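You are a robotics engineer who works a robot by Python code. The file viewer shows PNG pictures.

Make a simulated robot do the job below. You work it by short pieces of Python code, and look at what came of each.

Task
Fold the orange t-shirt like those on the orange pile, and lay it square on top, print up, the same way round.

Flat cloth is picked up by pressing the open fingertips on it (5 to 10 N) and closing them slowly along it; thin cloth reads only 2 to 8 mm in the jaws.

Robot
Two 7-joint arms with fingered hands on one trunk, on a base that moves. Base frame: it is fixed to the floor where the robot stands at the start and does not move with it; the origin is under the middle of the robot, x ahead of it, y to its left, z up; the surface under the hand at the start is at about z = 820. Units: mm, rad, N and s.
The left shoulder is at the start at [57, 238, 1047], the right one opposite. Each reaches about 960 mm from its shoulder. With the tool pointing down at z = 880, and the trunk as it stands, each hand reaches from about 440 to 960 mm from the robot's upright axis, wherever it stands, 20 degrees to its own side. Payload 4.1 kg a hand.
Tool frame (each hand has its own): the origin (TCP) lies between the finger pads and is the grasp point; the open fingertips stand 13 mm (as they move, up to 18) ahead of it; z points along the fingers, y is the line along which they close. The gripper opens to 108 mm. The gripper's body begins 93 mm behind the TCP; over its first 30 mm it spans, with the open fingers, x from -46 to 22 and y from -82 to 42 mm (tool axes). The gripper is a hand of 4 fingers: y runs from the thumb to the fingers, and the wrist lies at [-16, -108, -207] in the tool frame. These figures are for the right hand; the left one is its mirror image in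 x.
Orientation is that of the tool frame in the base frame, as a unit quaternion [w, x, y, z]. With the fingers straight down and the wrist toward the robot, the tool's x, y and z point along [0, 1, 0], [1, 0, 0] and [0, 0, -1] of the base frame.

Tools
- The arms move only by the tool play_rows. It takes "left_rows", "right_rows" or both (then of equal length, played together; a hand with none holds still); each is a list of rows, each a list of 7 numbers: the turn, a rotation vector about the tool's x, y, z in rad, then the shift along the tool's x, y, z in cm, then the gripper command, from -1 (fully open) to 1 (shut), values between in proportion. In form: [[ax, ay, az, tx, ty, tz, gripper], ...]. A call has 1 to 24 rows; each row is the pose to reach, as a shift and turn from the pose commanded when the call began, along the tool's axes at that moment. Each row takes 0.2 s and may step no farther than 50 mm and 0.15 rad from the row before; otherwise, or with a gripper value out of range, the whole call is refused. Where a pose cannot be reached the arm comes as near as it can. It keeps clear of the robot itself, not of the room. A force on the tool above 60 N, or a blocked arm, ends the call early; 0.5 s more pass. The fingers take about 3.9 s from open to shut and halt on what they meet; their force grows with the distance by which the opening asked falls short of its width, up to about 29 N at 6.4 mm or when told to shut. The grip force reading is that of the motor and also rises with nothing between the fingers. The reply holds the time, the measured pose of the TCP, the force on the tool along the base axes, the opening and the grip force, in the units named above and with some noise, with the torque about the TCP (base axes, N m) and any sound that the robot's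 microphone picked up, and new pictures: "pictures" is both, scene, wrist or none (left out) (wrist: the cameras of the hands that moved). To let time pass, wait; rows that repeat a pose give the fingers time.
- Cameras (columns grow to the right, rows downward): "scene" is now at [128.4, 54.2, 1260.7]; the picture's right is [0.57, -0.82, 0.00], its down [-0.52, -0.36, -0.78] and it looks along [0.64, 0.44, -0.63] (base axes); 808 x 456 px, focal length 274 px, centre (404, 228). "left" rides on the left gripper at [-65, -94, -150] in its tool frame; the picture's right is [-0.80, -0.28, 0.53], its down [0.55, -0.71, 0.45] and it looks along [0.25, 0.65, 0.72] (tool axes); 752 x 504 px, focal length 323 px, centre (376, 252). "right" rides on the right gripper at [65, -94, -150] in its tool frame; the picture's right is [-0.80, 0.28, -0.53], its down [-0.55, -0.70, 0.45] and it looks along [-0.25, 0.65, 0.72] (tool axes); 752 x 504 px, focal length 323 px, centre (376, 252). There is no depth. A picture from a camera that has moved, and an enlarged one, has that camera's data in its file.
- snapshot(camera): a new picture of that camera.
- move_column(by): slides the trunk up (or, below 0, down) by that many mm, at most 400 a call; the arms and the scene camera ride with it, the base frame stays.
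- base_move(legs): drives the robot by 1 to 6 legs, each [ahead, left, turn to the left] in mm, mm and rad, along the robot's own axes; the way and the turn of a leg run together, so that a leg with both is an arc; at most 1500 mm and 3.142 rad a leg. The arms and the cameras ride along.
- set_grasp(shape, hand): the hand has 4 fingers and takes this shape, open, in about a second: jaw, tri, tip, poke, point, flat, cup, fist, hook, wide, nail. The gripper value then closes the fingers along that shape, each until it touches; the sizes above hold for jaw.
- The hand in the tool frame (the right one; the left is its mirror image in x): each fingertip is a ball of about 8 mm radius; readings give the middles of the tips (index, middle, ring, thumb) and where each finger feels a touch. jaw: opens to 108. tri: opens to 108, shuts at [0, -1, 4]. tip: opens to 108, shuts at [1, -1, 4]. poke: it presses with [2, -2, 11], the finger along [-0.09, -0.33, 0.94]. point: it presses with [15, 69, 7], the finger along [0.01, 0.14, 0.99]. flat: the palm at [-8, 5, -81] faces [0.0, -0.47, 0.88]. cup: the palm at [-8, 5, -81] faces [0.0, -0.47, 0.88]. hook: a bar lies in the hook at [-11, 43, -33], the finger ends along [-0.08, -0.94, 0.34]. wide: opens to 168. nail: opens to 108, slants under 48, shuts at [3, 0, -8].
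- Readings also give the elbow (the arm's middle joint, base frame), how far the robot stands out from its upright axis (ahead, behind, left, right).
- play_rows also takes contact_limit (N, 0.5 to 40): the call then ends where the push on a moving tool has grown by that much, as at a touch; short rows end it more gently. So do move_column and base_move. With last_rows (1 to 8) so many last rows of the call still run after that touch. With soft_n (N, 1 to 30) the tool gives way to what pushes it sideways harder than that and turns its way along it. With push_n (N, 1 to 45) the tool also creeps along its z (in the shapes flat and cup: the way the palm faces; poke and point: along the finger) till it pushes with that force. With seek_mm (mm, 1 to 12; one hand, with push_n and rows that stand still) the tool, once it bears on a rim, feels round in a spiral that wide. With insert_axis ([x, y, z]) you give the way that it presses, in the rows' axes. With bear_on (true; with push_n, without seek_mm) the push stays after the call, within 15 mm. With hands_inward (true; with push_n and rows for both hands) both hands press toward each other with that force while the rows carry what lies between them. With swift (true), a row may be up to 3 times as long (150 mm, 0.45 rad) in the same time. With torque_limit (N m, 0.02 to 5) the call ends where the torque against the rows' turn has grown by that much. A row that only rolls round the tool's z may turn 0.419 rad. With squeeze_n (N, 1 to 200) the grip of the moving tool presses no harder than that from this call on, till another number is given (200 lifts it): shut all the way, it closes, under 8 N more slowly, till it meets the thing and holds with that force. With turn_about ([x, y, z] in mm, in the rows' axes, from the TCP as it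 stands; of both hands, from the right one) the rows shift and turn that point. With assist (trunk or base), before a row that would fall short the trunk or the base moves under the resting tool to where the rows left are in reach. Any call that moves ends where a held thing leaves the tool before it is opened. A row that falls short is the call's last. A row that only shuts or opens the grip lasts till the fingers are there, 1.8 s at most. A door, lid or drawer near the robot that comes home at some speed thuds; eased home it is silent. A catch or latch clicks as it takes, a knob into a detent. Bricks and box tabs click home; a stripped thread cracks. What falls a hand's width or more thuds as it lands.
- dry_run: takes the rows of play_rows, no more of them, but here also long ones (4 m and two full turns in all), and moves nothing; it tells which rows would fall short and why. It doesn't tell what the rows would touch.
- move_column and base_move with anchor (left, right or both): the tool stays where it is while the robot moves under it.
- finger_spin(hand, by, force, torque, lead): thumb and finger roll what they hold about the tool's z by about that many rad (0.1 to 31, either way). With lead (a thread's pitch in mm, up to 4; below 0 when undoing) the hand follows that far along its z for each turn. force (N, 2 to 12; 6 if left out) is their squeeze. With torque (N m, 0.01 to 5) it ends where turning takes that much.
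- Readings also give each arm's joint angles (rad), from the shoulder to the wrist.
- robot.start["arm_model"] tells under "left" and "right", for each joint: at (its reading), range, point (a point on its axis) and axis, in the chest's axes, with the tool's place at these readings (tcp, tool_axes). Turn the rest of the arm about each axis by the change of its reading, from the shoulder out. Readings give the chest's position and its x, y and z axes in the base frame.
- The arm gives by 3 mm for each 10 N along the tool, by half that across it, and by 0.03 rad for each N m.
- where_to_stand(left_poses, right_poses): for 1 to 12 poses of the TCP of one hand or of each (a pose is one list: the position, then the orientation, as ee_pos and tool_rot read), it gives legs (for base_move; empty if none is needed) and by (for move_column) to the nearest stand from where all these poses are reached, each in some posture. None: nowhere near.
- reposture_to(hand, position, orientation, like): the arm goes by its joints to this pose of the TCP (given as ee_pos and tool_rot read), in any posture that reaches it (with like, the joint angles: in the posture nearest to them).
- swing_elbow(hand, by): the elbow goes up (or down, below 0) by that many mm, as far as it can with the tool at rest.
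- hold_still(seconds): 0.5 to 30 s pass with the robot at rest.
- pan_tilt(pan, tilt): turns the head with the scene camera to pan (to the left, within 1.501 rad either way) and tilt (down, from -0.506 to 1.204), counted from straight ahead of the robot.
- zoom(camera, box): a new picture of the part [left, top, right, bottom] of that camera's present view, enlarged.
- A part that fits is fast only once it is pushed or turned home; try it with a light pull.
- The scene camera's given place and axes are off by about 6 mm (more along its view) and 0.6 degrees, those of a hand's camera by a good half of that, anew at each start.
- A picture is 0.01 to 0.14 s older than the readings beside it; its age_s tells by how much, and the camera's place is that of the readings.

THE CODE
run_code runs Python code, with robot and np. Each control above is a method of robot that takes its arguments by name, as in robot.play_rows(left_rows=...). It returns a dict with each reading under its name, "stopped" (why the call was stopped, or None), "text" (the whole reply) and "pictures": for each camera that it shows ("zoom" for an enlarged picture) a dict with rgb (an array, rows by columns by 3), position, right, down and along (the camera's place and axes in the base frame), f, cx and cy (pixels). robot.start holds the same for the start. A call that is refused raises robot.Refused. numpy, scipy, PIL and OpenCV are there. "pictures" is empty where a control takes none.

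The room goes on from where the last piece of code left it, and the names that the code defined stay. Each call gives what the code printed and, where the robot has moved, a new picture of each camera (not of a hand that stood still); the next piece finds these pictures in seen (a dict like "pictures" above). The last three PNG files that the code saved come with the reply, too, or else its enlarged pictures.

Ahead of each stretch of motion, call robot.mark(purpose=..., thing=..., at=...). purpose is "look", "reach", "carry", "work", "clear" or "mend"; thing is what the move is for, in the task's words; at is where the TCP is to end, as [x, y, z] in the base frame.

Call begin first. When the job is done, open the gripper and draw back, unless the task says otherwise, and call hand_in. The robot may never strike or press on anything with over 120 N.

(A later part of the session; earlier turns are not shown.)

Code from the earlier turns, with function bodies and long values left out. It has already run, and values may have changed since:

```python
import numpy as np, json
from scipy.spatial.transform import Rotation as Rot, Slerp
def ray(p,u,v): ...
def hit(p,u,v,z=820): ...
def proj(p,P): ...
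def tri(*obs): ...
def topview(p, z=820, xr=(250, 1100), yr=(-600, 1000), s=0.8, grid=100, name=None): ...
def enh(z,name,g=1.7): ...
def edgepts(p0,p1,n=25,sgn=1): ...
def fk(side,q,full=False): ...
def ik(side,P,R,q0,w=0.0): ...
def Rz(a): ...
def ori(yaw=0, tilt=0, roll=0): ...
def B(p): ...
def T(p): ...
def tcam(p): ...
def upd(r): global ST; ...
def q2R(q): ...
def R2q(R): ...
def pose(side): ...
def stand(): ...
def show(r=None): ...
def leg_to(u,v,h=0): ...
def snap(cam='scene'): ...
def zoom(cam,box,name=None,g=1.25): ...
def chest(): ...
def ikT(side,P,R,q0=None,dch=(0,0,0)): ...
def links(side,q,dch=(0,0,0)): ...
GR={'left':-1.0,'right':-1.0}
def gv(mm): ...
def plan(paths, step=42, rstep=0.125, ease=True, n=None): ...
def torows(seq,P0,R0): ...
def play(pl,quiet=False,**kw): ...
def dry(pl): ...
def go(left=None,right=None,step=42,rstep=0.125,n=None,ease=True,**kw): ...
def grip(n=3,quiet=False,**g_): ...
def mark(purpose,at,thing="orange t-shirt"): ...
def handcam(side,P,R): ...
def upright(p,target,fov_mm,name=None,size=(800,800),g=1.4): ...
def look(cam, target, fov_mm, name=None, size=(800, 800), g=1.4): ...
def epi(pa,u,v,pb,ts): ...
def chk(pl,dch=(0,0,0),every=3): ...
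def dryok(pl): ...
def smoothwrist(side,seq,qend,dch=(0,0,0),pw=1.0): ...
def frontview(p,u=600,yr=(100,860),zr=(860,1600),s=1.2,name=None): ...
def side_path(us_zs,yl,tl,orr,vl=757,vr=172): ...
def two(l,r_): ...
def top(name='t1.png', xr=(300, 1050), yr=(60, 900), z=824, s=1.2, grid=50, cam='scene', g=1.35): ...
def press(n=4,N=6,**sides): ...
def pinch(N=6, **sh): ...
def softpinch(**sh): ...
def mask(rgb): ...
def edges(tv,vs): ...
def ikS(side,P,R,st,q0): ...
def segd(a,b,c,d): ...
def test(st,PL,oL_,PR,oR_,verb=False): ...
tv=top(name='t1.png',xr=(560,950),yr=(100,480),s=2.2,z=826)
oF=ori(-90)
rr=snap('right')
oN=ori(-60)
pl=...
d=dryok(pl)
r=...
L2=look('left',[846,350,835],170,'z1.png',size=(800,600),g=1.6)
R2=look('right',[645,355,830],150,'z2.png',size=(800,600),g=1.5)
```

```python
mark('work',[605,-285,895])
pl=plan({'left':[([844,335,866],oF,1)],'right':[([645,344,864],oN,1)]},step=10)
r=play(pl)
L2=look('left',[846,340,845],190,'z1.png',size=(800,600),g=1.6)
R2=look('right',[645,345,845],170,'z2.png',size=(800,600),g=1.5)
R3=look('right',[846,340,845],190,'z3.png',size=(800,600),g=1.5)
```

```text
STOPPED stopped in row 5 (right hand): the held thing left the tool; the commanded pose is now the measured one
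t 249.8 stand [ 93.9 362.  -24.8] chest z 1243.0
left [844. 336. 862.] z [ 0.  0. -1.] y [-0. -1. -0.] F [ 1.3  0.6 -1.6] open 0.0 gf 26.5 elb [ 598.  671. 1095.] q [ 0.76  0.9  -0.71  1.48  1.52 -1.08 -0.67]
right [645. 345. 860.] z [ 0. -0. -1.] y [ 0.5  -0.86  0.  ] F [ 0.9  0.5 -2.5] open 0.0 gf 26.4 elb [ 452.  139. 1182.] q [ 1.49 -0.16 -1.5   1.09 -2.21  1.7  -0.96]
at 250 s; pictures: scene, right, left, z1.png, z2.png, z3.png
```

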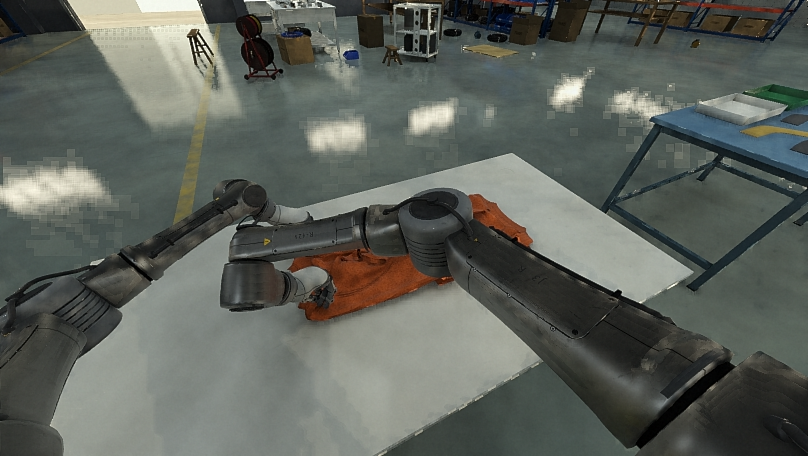

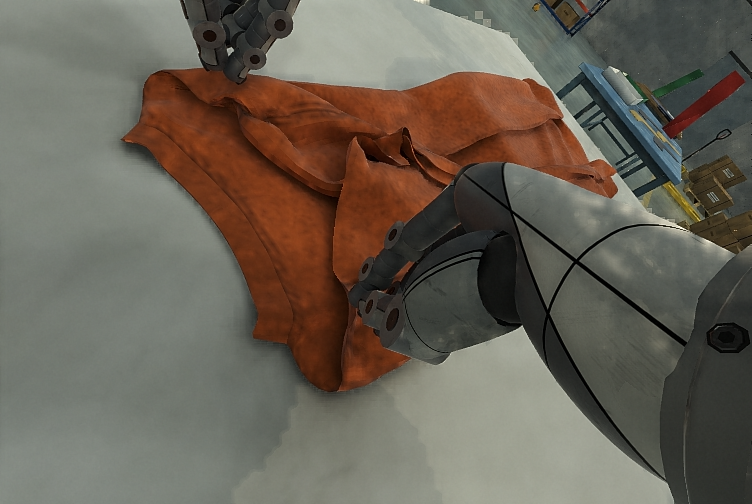

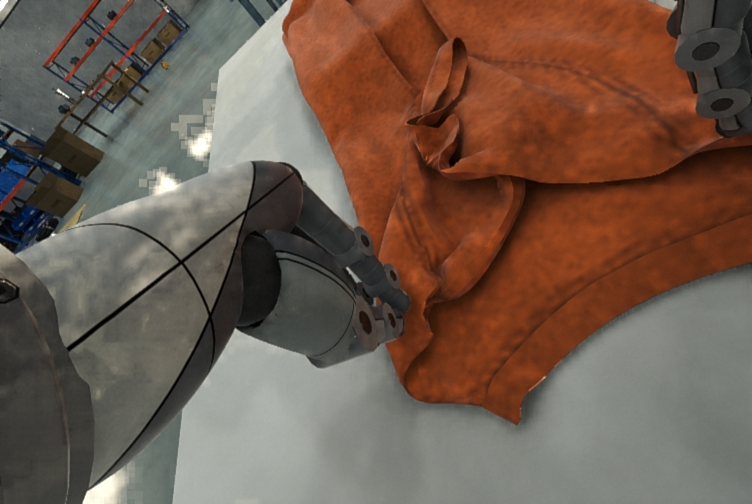

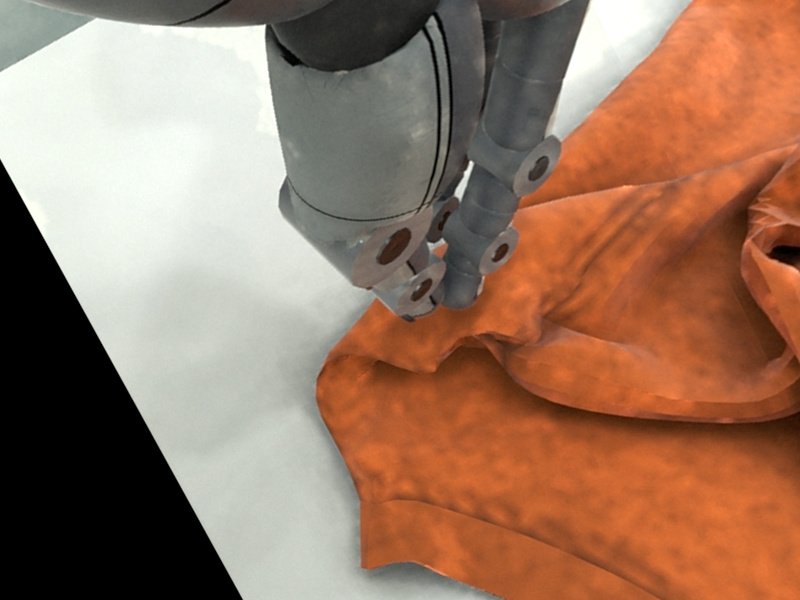

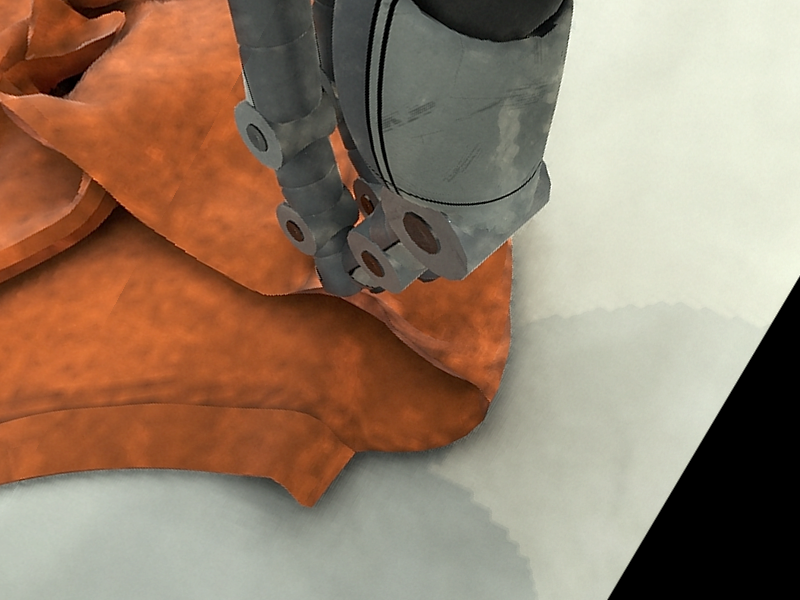

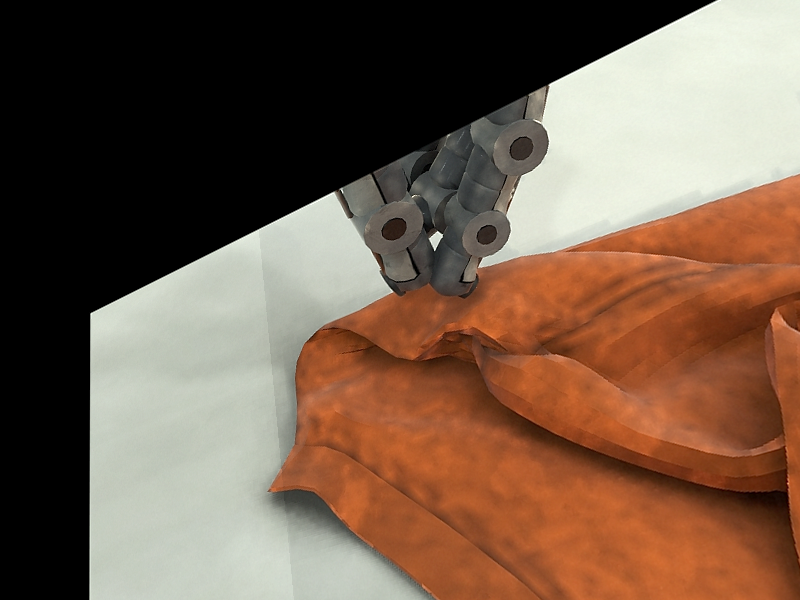

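```python
print('far corner',tri((L2,322,372),(R3,303,343)),hit(L2,322,372,832))
print('far base',tri((L2,360,500),(R3,297,445)),hit(L2,360,500,826))
print('far tip',tri((L2,362,568),(R3,268,491)))
print('near corner',hit(R2,490,402,828),'base',hit(R2,354,452,825),'edge',hit(R2,430,452,825),'tip',hit(R2,308,506,825))
topview(zoom('left',[360,230,560,440]),z=827,xr=(780,900),yr=(290,420),s=6,grid=10,name='t1.png')
topview(zoom('right',[230,230,430,410]),z=827,xr=(590,710),yr=(290,420),s=6,grid=10,name='t2.png');
```

```text
far corner (array([852.5, 371.5, 836.6]), array([0.1, 0.1])) [854.37918219 369.90481076 832.        ]
far base (array([819.1, 392.3, 831.2]), array([1.5, 1.5])) [820.62476798 392.77596147 826.        ]
far tip (array([807.1, 406.4, 832.3]), array([1.3, 1.3]))
near corner [621.54559565 370.6429155  828.        ] base [660.92519822 381.06372094 825.        ] edge [639.96421259 382.88990891 825.        ] tip [673.82120087 395.11818607 825.        ]
at 250 s; pictures: t1.png, t2.png
```

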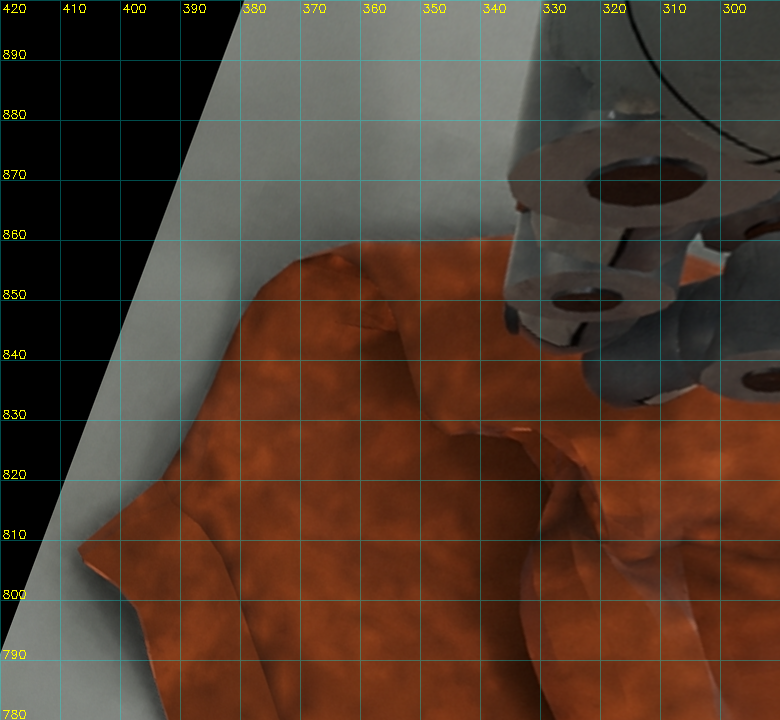

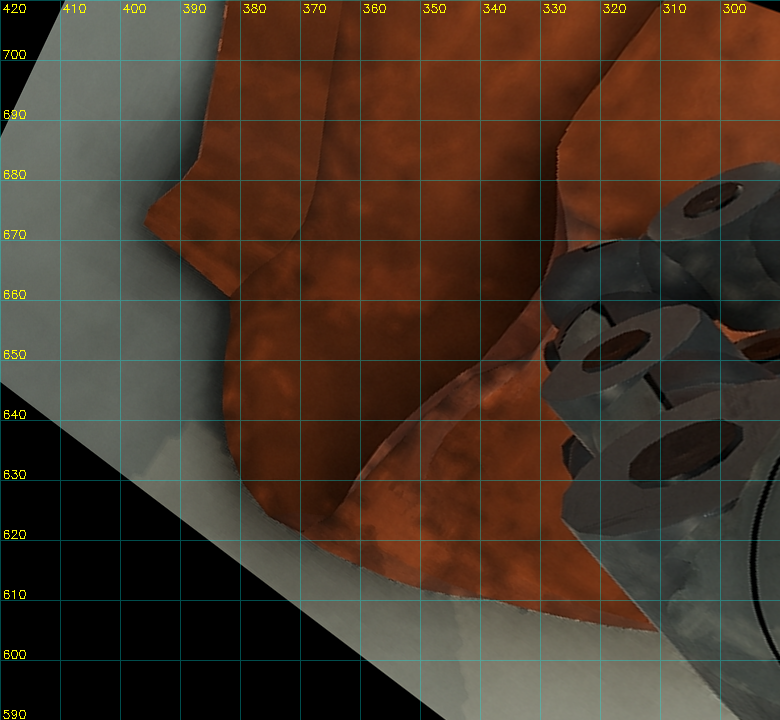

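```python
oF=ori(-90,7);oN=ori(-68,7)
pl=plan({'left':[([838,343,862],oF,gv(20)),([836,345,858],oF,gv(38))],'right':[([647,346,862],oN,gv(20)),([648,348,858],oN,gv(38))]},n=7)
pl2=plan({'left':[([836,345,836],oF,gv(38))],'right':[([648,348,836],oN,gv(38))]},step=10)
d=dryok(pl2);print(d)
if d[0]=='OK':
    mark('mend',[648,348,835])
    r=play(pl,quiet=True)
    r=go(left=[([836,345,839],oF,gv(38))],right=[([648,348,839],oN,gv(38))],step=10,quiet=True)
    r=press(left=1,right=1,N=8)
    print([l for l in r['text'].split('\n') if 'touch' in l or 'fingertips' in l])
    L2=look('left',[840,350,830],170,'z1.png',size=(800,600),g=1.6)
    R2=look('right',[645,350,828],150,'z2.png',size=(800,600),g=1.5)
```

```text
("right hand would fall short: row 4, 5 (row 4: the arm would meet the robot's body; short by 6.0 mm and 0.035 rad; the last pose is in reach with the t", 5)
at 250 s; pictures: scene
```

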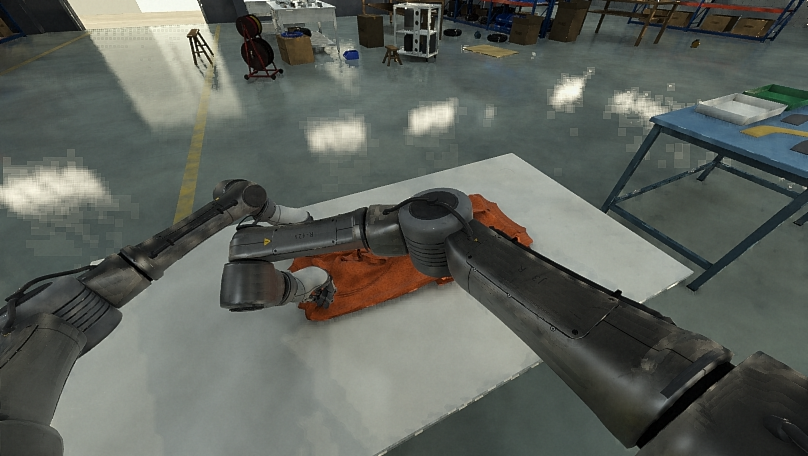

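```python
oN=ori(-60,7);PN=np.array([648,351.])
pl2=plan({'left':[([836,345,835],oF,gv(38))],'right':[([*PN,834],oN,gv(38))]},step=10)
d=dryok(pl2);print(d)
if d[0]=='OK':
    mark('mend',[*PN,835])
    r=go(left=[([838,343,862],oF,gv(24)),([836,345,856],oF,gv(38))],right=[([*PN,862],oN,gv(24)),([*PN,856],oN,gv(38))],n=7,quiet=True)
    r=go(left=[([836,345,839],oF,gv(38))],right=[([*PN,839],oN,gv(38))],step=10,quiet=True)
    r=press(left=1,right=1,N=8)
    print([l for l in r['text'].split('\n') if 'touch' in l or 'fingertips' in l])
    L2=look('left',[840,350,830],170,'z1.png',size=(800,600),g=1.6)
    R2=look('right',[645,350,828],150,'z2.png',size=(800,600),g=1.5)
```

```text
('OK', 5)
t 254.2 stand [ 93.9 362.  -24.8] chest z 1244.1
left [836. 345. 837.] z [ 0.01 -0.12 -0.99] y [-0.   -0.99  0.12] F [-0.2  0.1  7.6] open 37.6 gf 0.0 elb [ 578.  689. 1073.] q [ 0.65  0.89 -0.64  1.47  1.6  -1.   -0.81]
right [648. 351. 837.] z [ 0.06 -0.1  -0.99] y [ 0.49 -0.86  0.12] F [0.4 1.2 9.3] open 38.8 gf 0.0 elb [ 442.  171. 1154.] q [ 1.43 -0.26 -1.5   0.98 -2.38  1.76 -0.97]
['left_fingertips: [[-9.4, 27.0, 5.3], [10.4, 27.6, 4.3], [26.5, 26.8, -0.1], [2.6, -26.7, 3.0]]', 'right_fingertips: [[8.3, 26.7, 4.5], [-10.3, 26.9, 3.6], [-28.2, 27.2, -0.1], [-2.1, -27.5, 3.3]]']
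at 254 s; pictures: scene, right, left, z1.png, z2.png
```

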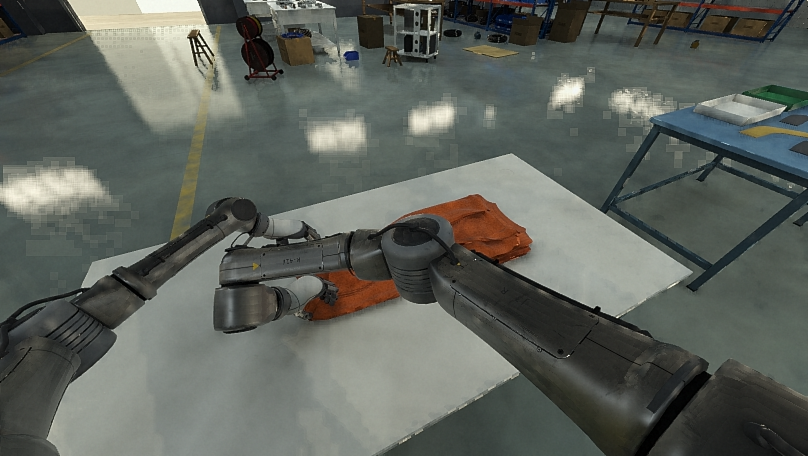

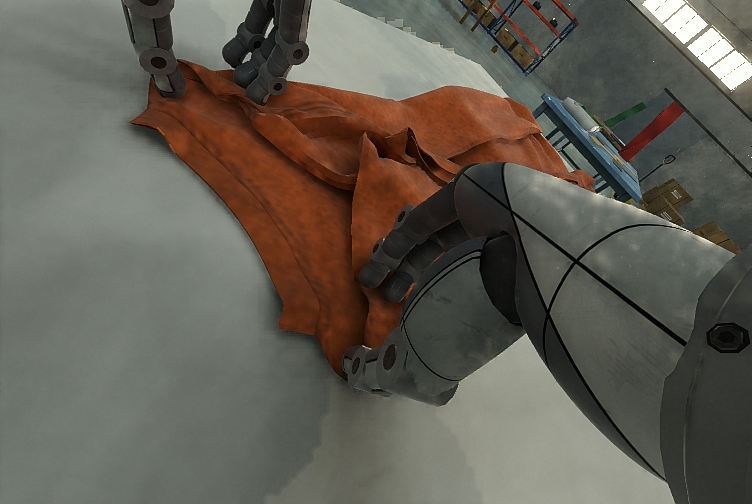

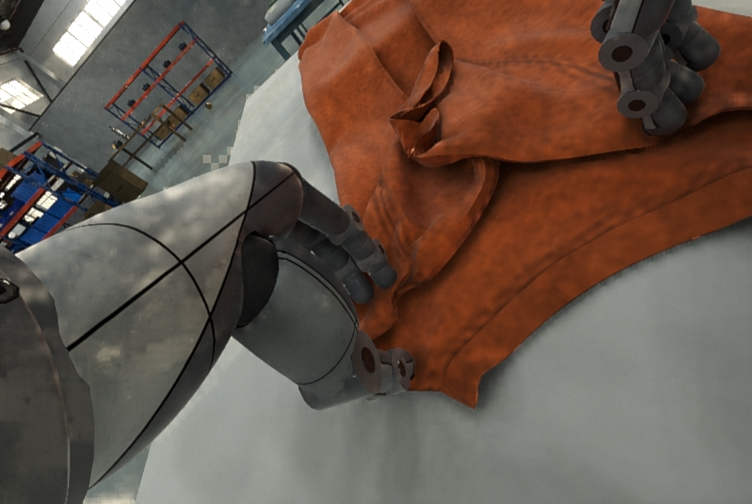

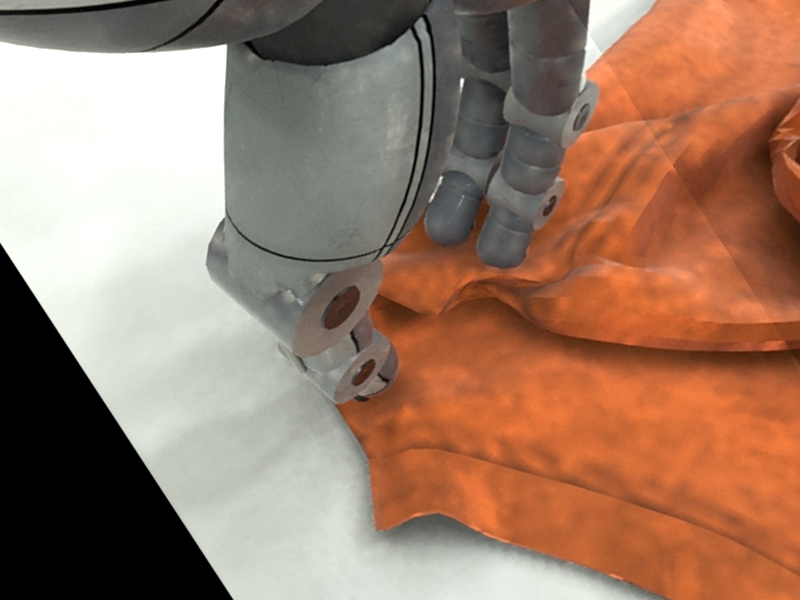

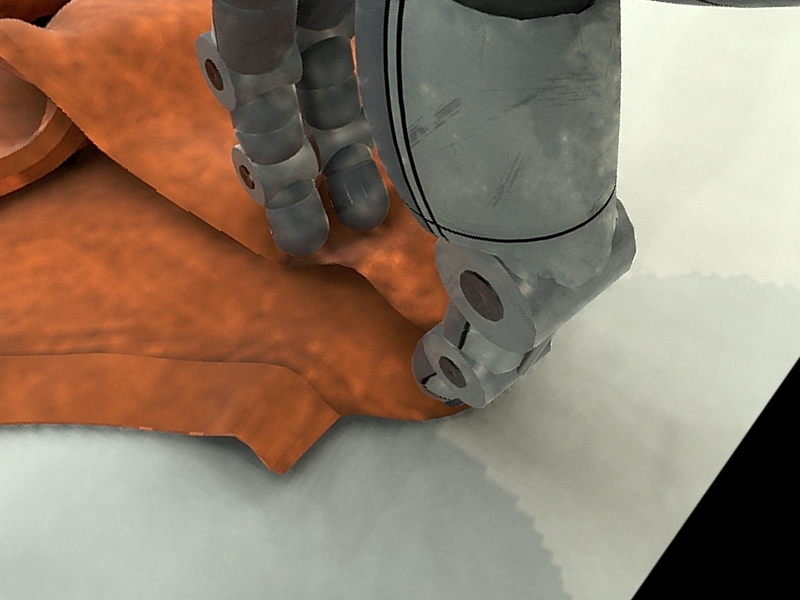

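```python
n=9;pl={}
for s,yaw in(('left',-90),('right',-60)):
    P,R=pose(s);d=Rz(yaw)@[1,0,0];seq=[]
    for i in range(n+3):
        k=min(1,(i+1)/n)
        seq.append((P+d*17*k+np.array([0,0,-1.2*k]),R@Rot.from_euler('x',-3*k,degrees=True).as_matrix(),GR[s]+(1-GR[s])*k))
    pl[s]=seq
    print(seq[-1][1][:,2].round(2))
d=dryok(pl);print(d)
if d[0]=='OK':
    r=play(pl,push_n=8)
    if r['stopped']: r=grip(left=1.0,right=1.0,n=1)
    L2=look('left',[840,335,835],170,'z1.png',size=(800,600),g=1.6)
    R2=look('right',[650,340,830],150,'z2.png',size=(800,600),g=1.5)
    R3=look('right',[840,335,835],170,'z3.png',size=(800,600),g=1.5)
```

```text
[ 0.01 -0.18 -0.98]
[ 0.09 -0.15 -0.99]
('OK', 12)
t 257.2 stand [ 93.9 361.9 -24.8] chest z 1244.0
left [836. 327. 836.] z [ 0.01 -0.18 -0.98] y [ 0.   -0.98  0.18] F [0.4 0.6 8. ] open 4.8 gf 29.3 elb [ 577.  680. 1064.] q [ 0.65  0.86 -0.62  1.44  1.62 -0.98 -0.84]
right [657. 335. 833.] z [ 0.09 -0.16 -0.98] y [ 0.49 -0.85  0.18] F [1.9 1.3 7.5] open 4.2 gf 29.3 elb [ 441.  173. 1154.] q [ 1.43 -0.26 -1.54  0.96 -2.41  1.76 -0.97]
at 258 s; pictures: scene, right, left, z1.png, z2.png, z3.png
```

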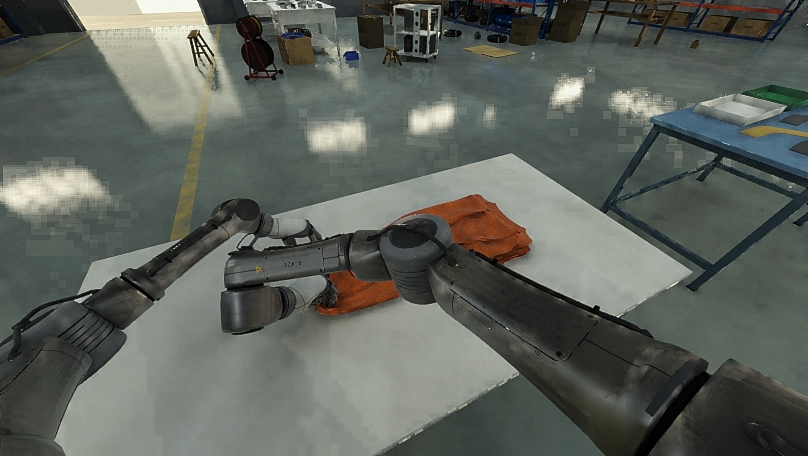

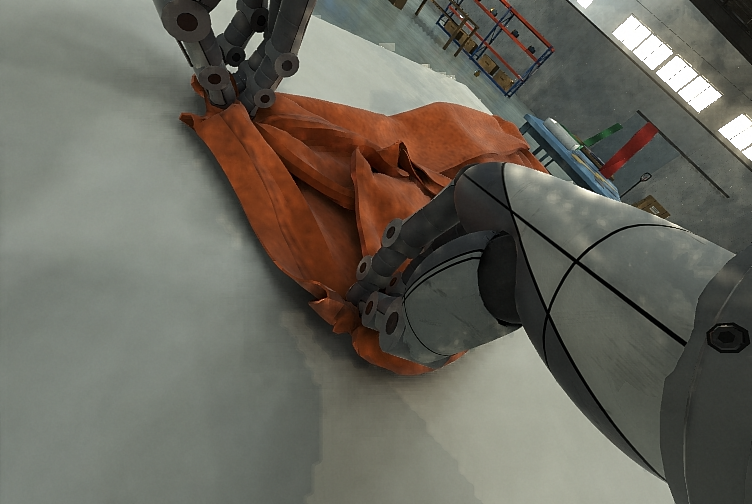

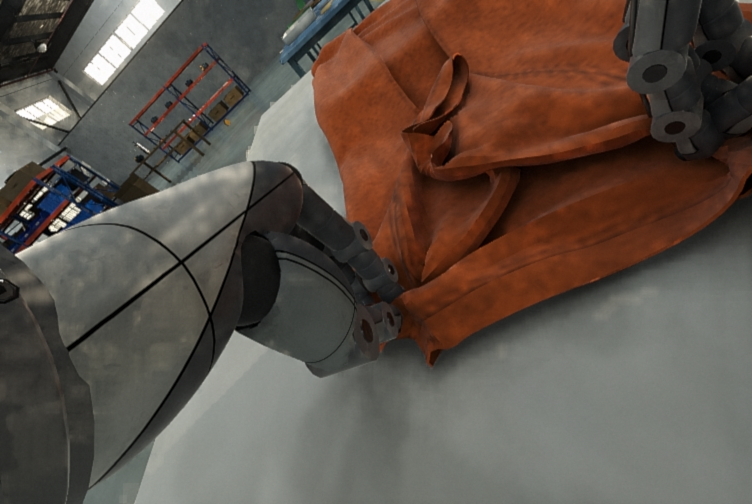

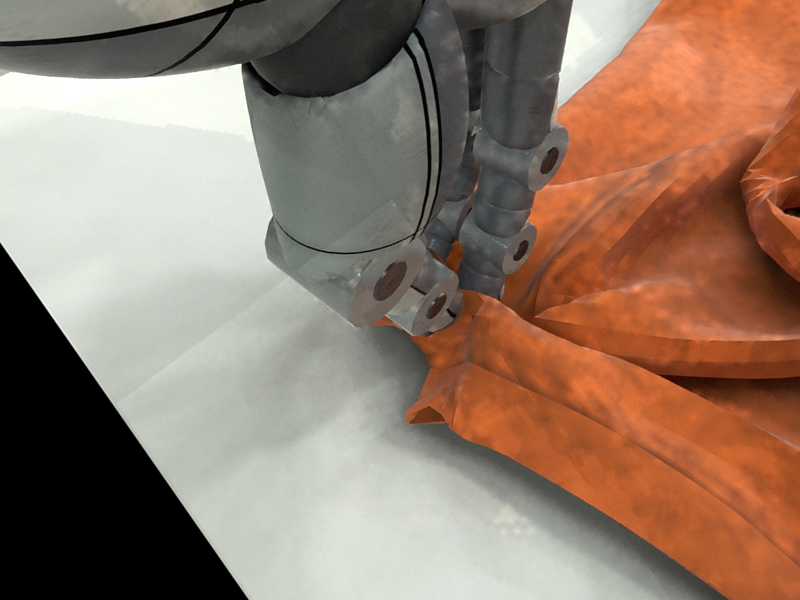

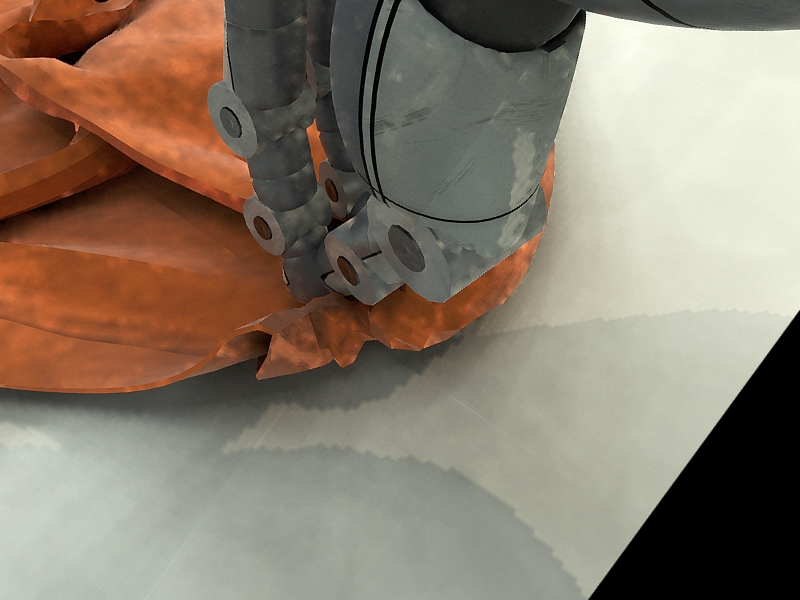

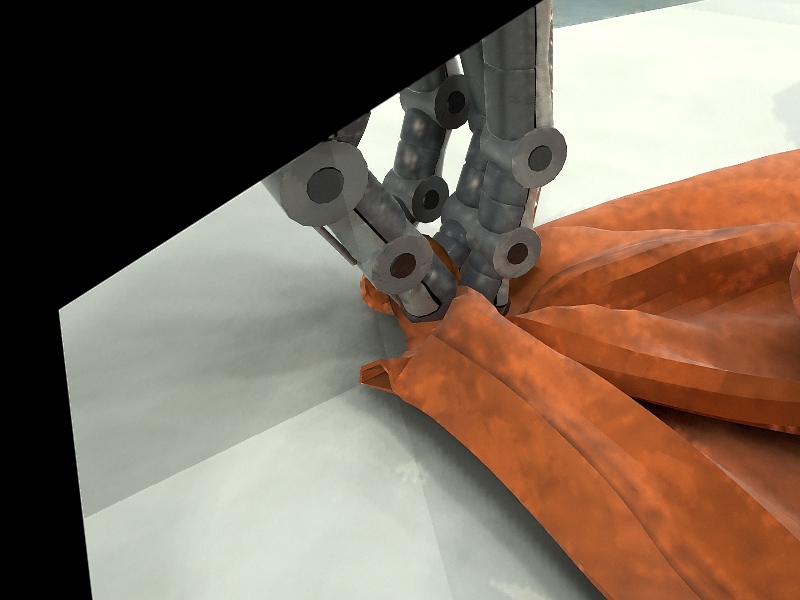

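```python
pl=plan({'left':[([836,312,872],ori(-90,8),1),([830,185,1005],ori(-90,2),1)],'right':[([653,319,870],ori(-62,8),1),([642,188,1005],ori(-72,2),1)]},step=22)
d=dryok(pl);print(d)
mark('work',[623,-268,897])
if d[0]=='OK': r=play(pl)
```

```text
('OK', 12)
t 260.9 stand [ 93.9 362.  -24.8] chest z 1242.4
left [ 829.  184. 1000.] z [-0.   -0.04 -1.  ] y [-0.   -1.    0.04] F [-0.8  0.3  0.9] open 0.9 gf 28.5 elb [ 640.  574. 1145.] q [ 1.04  0.74 -0.74  1.49  1.46 -1.2  -0.37]
right [ 643.  188. 1001.] z [ 0.   -0.03 -1.  ] y [ 0.31 -0.95  0.03] F [ 1.   0.7 -1. ] open 2.0 gf 29.7 elb [ 445.   16. 1325.] q [ 1.77  0.26 -1.58  1.42 -1.84  1.74 -0.84]
at 261 s; pictures: scene, right, left
```

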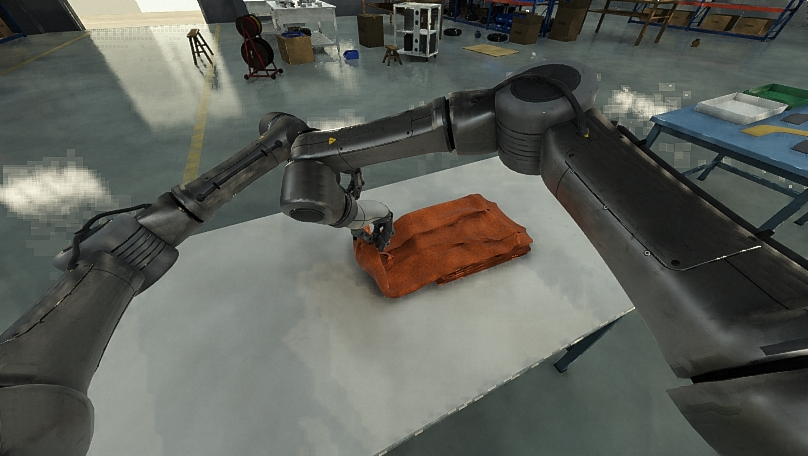

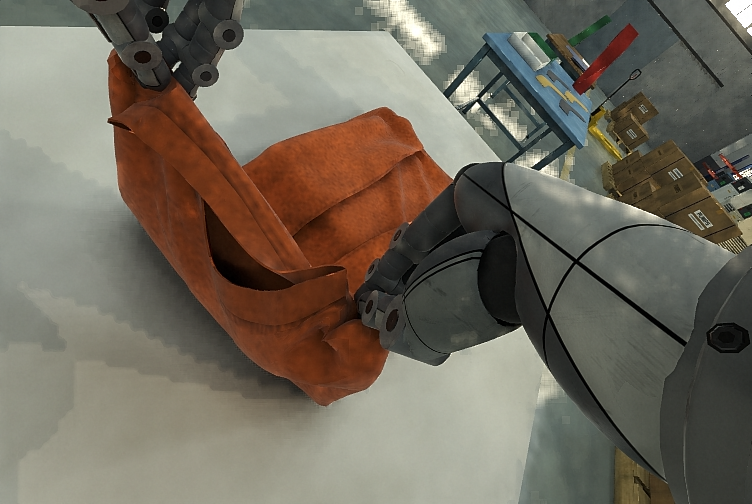

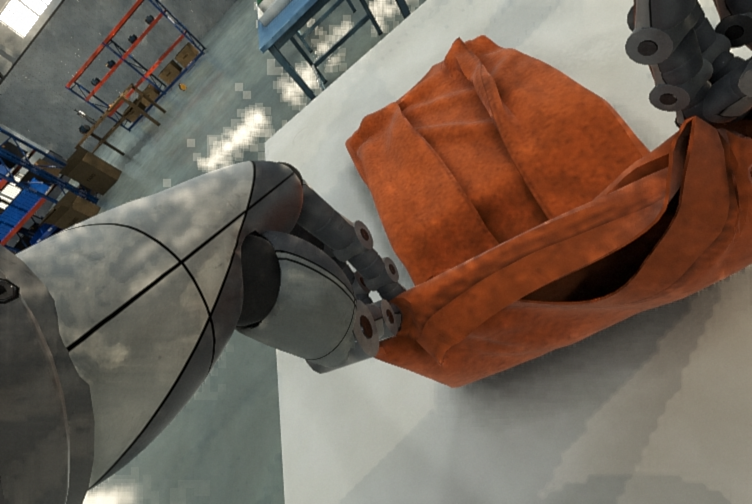

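```python
print(pose('left')); print(pose('right')); print(stand())
p=snap('scene')
from PIL import Image
Image.fromarray(p['rgb']).save('s.png')
```

```text
(array([ 829.45030088,  184.21815427, 1000.1       ]), array([[ 0.99997941, -0.00447699, -0.00459833],
       [-0.00464746, -0.99927611, -0.03775795],
       [-0.00442596,  0.03777855, -0.99927633]]))
(array([ 642.74953142,  187.5397021 , 1001.3       ]), array([[ 0.95137405,  0.30802768,  0.0025239 ],
       [ 0.30797581, -0.95098536, -0.02788801],
       [-0.00619009,  0.02730923, -0.99960787]]))
(np.float64(93.89651448281353), np.float64(361.96121970175034), np.float64(-24.788733853924697))
at 261 s; pictures: s.png
```

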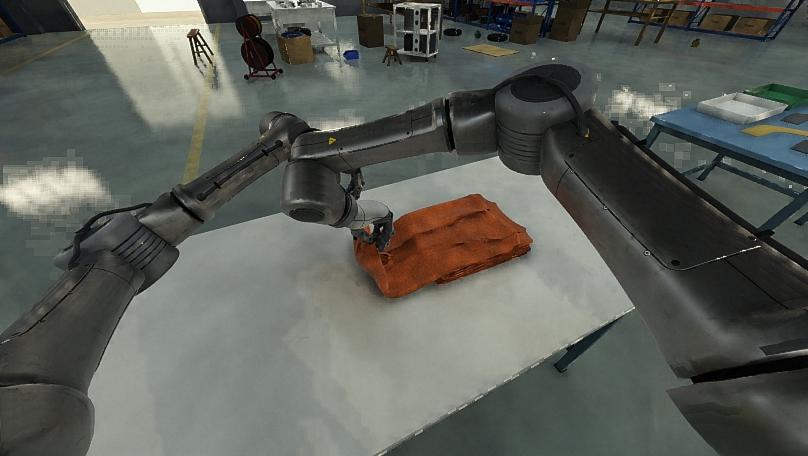

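```python
look('scene',(713,50,900),700,'a.png',(1000,750))
pl=plan({'left':[((826,120,1075),ori(-90,1),1),((820,45,1143),ori(-90,0),1)],'right':[((638,123,1076),ori(-75,1),1),((631,48,1143),ori(-78,0),1)]},step=30)
print(dryok(pl))
for c in ('left','right'):
    enh(snap(c),c+'.png',1.4)
```

```text
('OK', 8)
at 261 s; pictures: scene, a.png, left.png, right.png
```

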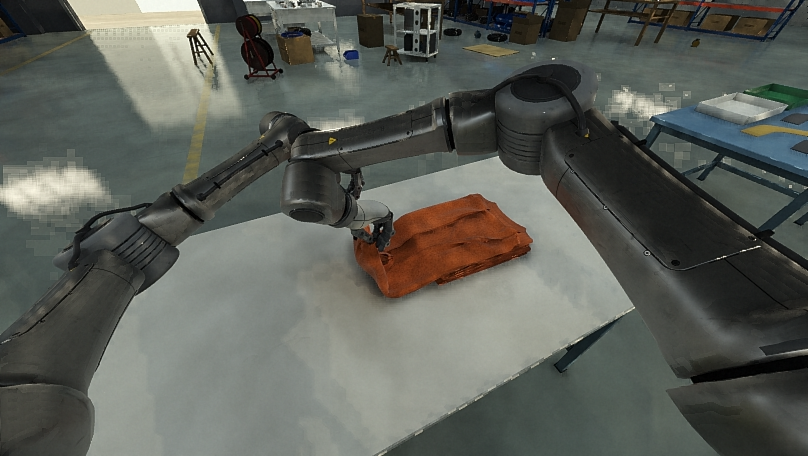

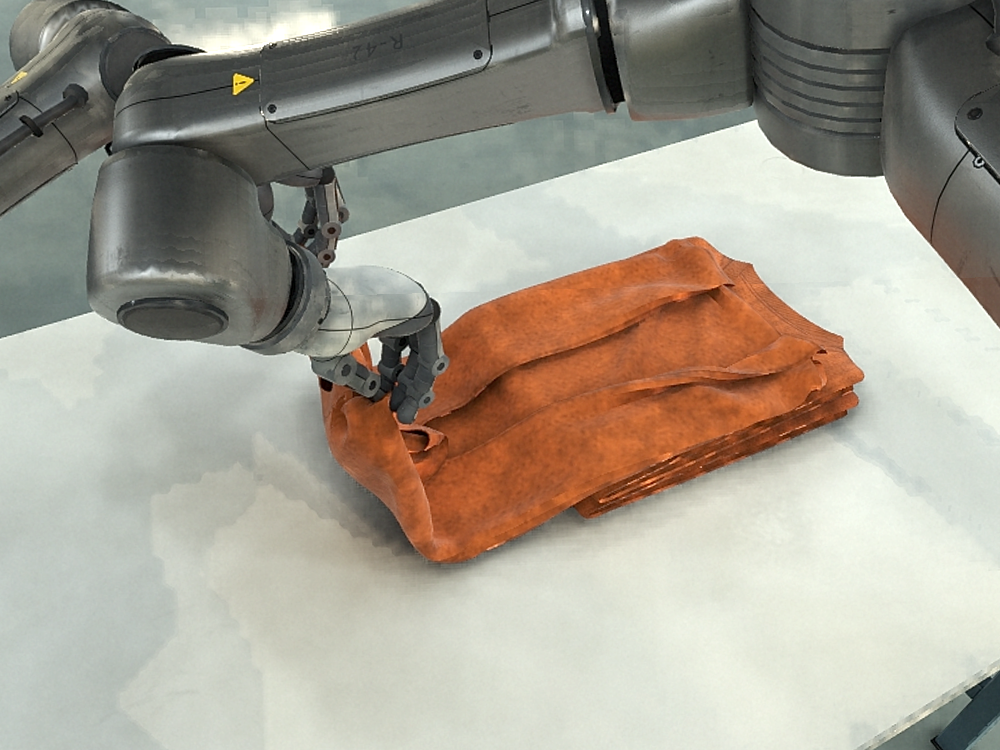

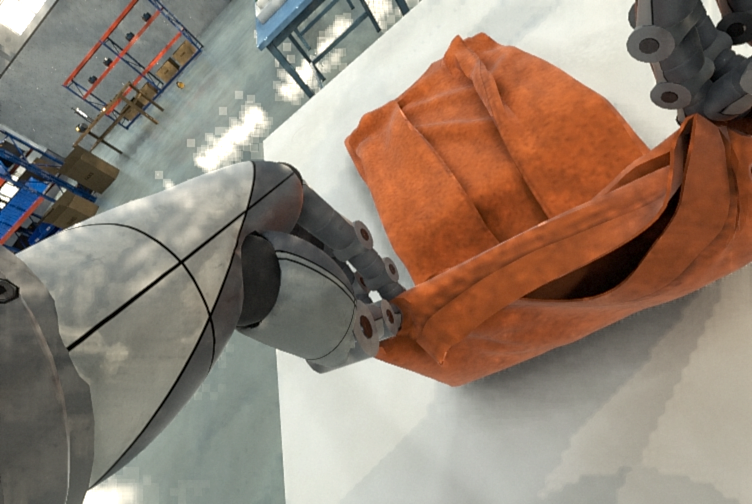

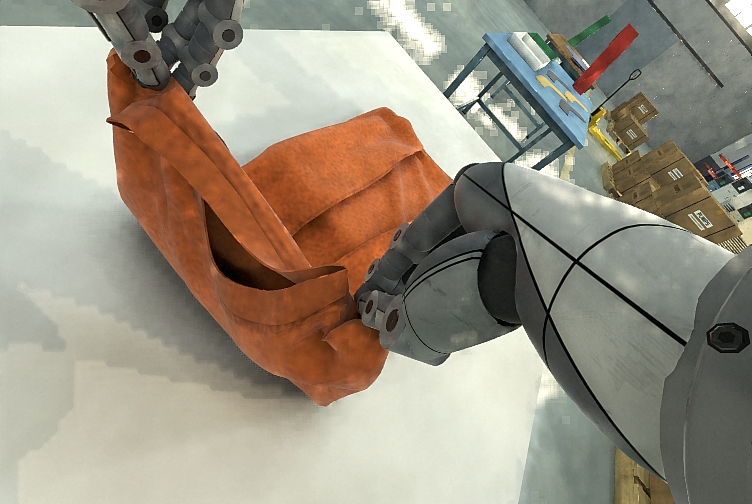

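```python
mark('work',(631,48,1143))
r=play(pl)
look('scene',(713,0,960),750,'a.png',(1000,750))
```

```text
t 264.3 stand [ 93.9 362.  -24.8] chest z 1242.5
left [ 820.   44. 1142.] z [ 0.01  0.   -1.  ] y [ 0.01 -1.   -0.  ] F [-0.3 -1.  -0.5] open 0.9 gf 29.4 elb [ 642.  425. 1247.] q [ 1.44  0.48 -0.78  1.12  1.45 -1.34 -0.29]
right [ 629.   48. 1143.] z [ 0.  0. -1.] y [ 0.21 -0.98  0.  ] F [ 0.   0.3 -1.8] open 2.0 gf 28.7 elb [ 366.  -87. 1423.] q [ 1.92  0.66 -1.58  1.52 -1.69  1.76 -1.04]
at 266 s; pictures: scene, right, left, a.png
```

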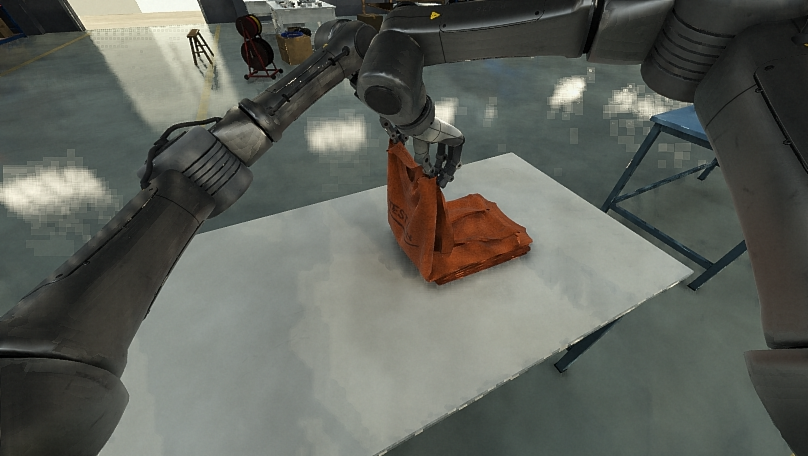

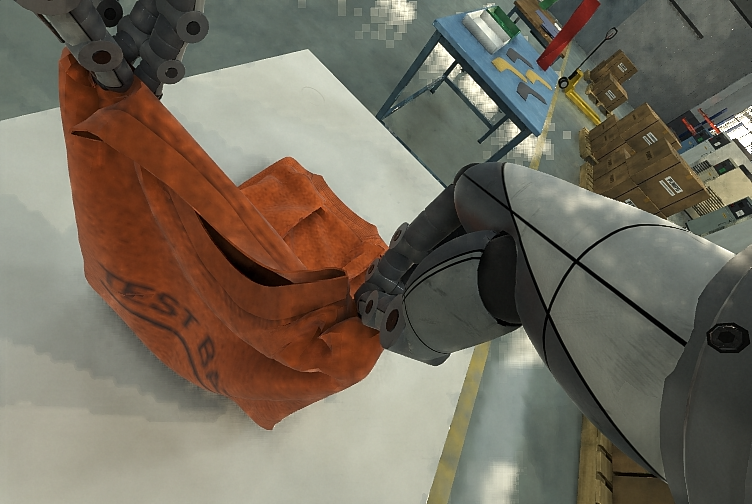

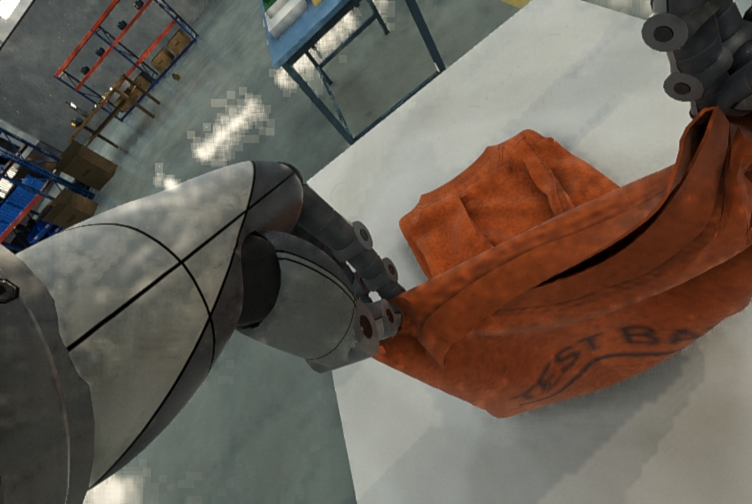

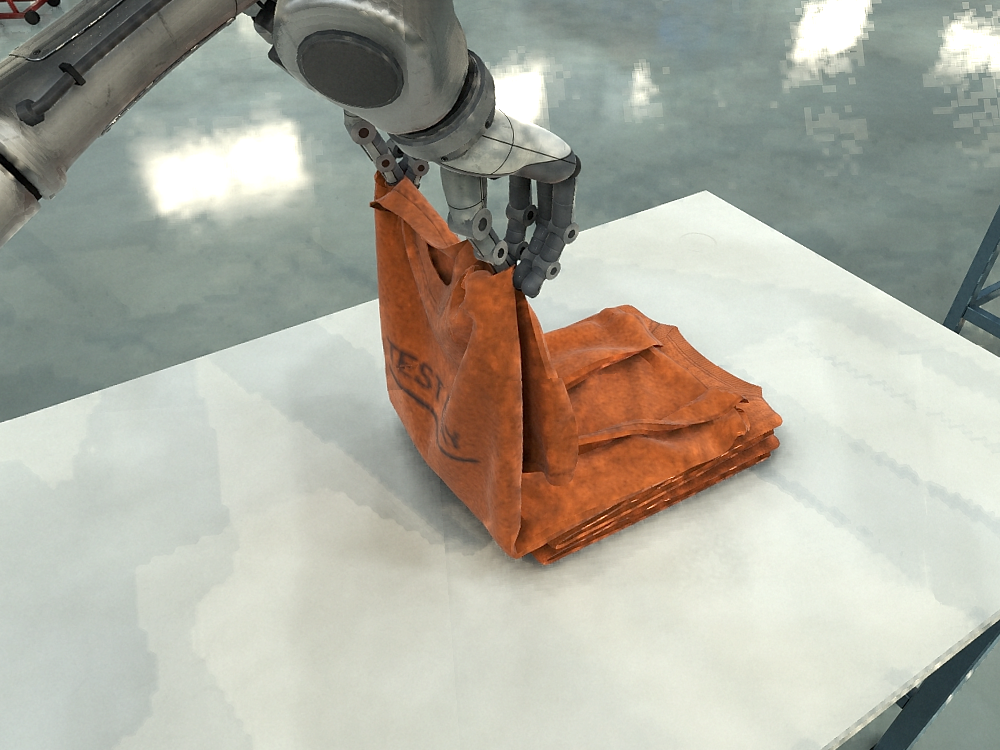

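```python
print(leg_to(95,-10,-25))
mark('work',(623,-268,897))
r=upd(robot.base_move(legs=[leg_to(95,-10,-25)],anchor='both'))
print(r['stopped']); show(r)
look('scene',(713,-80,960),750,'a.png',(1000,750))
```

```text
[157.57686854367208, -336.9362757278707, -0.003687289847013336]
None
t 272.3 stand [ 92.1 129.7 -25.1] chest z 1242.5
left [ 819.   44. 1142.] z [ 0.    0.01 -1.  ] y [ 0.   -1.   -0.01] F [-0.2 -0.4  0.1] open 0.7 gf 29.1 elb [ 642.  408. 1220.] q [ 1.13  0.99 -0.6   1.65  1.66 -1.42 -0.29]
right [ 629.   49. 1143.] z [ 0.  0. -1.] y [ 0.2  -0.98  0.  ] F [-0.3  0.  -0.4] open 2.0 gf 29.0 elb [ 433. -137. 1413.] q [ 2.04  0.16 -1.48  1.23 -1.56  1.89 -0.82]
at 273 s; pictures: scene, a.png
```

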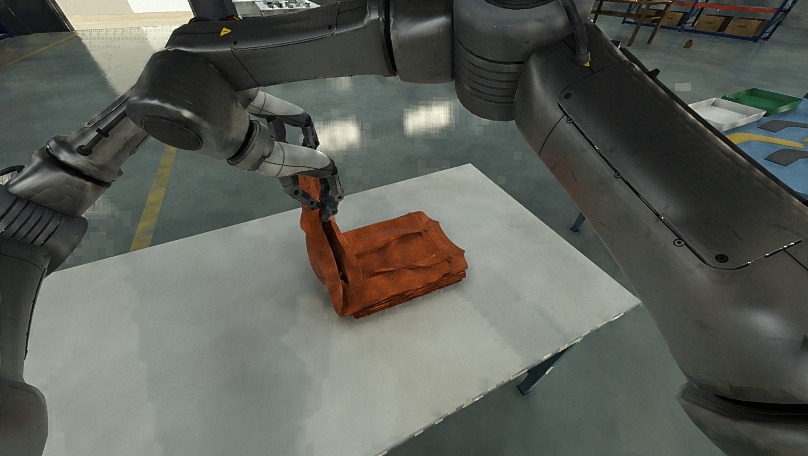

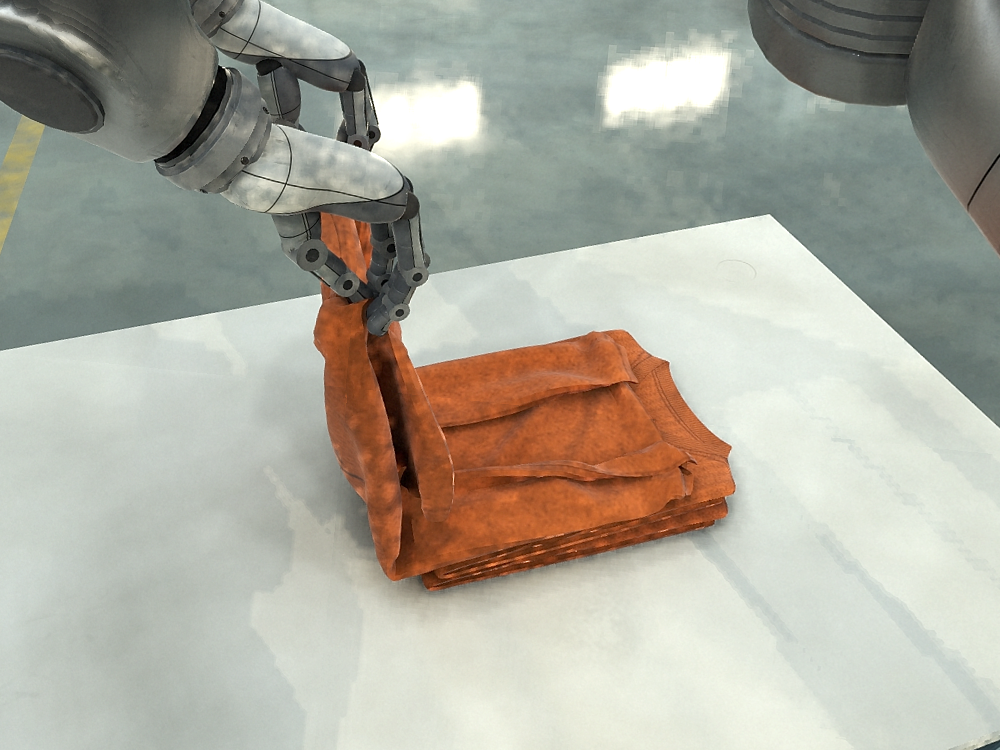

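```python
print(r['text'][:700])
look('scene',(620,20,960),400,'a.png',(900,900))
for c in ('left','right'):
    enh(snap(c),c+'.png',1.4)
```

```text
time: 272.3
left_ee_pos: [806.1, 152.2, 1141.9]
left_tool_rot: [-0.003, 0.998, 0.068, 0.0]
left_force: [-0.1, -0.4, 0.1]
left_moment: [0.07, -0.13, -0.03]
left_opening: 0.7
left_gripper_force: 29.1
left_shape: jaw
left_fingertips: [[-9.8, 10.1, 4.8], [10.3, 10.2, 3.7], [26.8, 2.2, 0.6], [-1.8, -0.9, 0.9]]
left_joint angles: [1.131, 0.99, -0.604, 1.653, 1.658, -1.417, -0.29]
left_elbow: [582.0, 489.0, 1220.0]
right_ee_pos: [616.9, 131.9, 1143.1]
right_tool_rot: [0.0, 0.986, 0.168, 0.001]
right_force: [-0.3, 0.0, -0.4]
right_moment: [0.16, -0.04, 0.16]
right_opening: 2.0
right_gripper_force: 29.0
right_shape: jaw
right_fingertips: [[6.4, 12.3, 5.4], [-10.9, 7.9, 3.9], [-28.4, 2.4, -0.6], [3.8,
at 273 s; pictures: a.png, left.png, right.png
```

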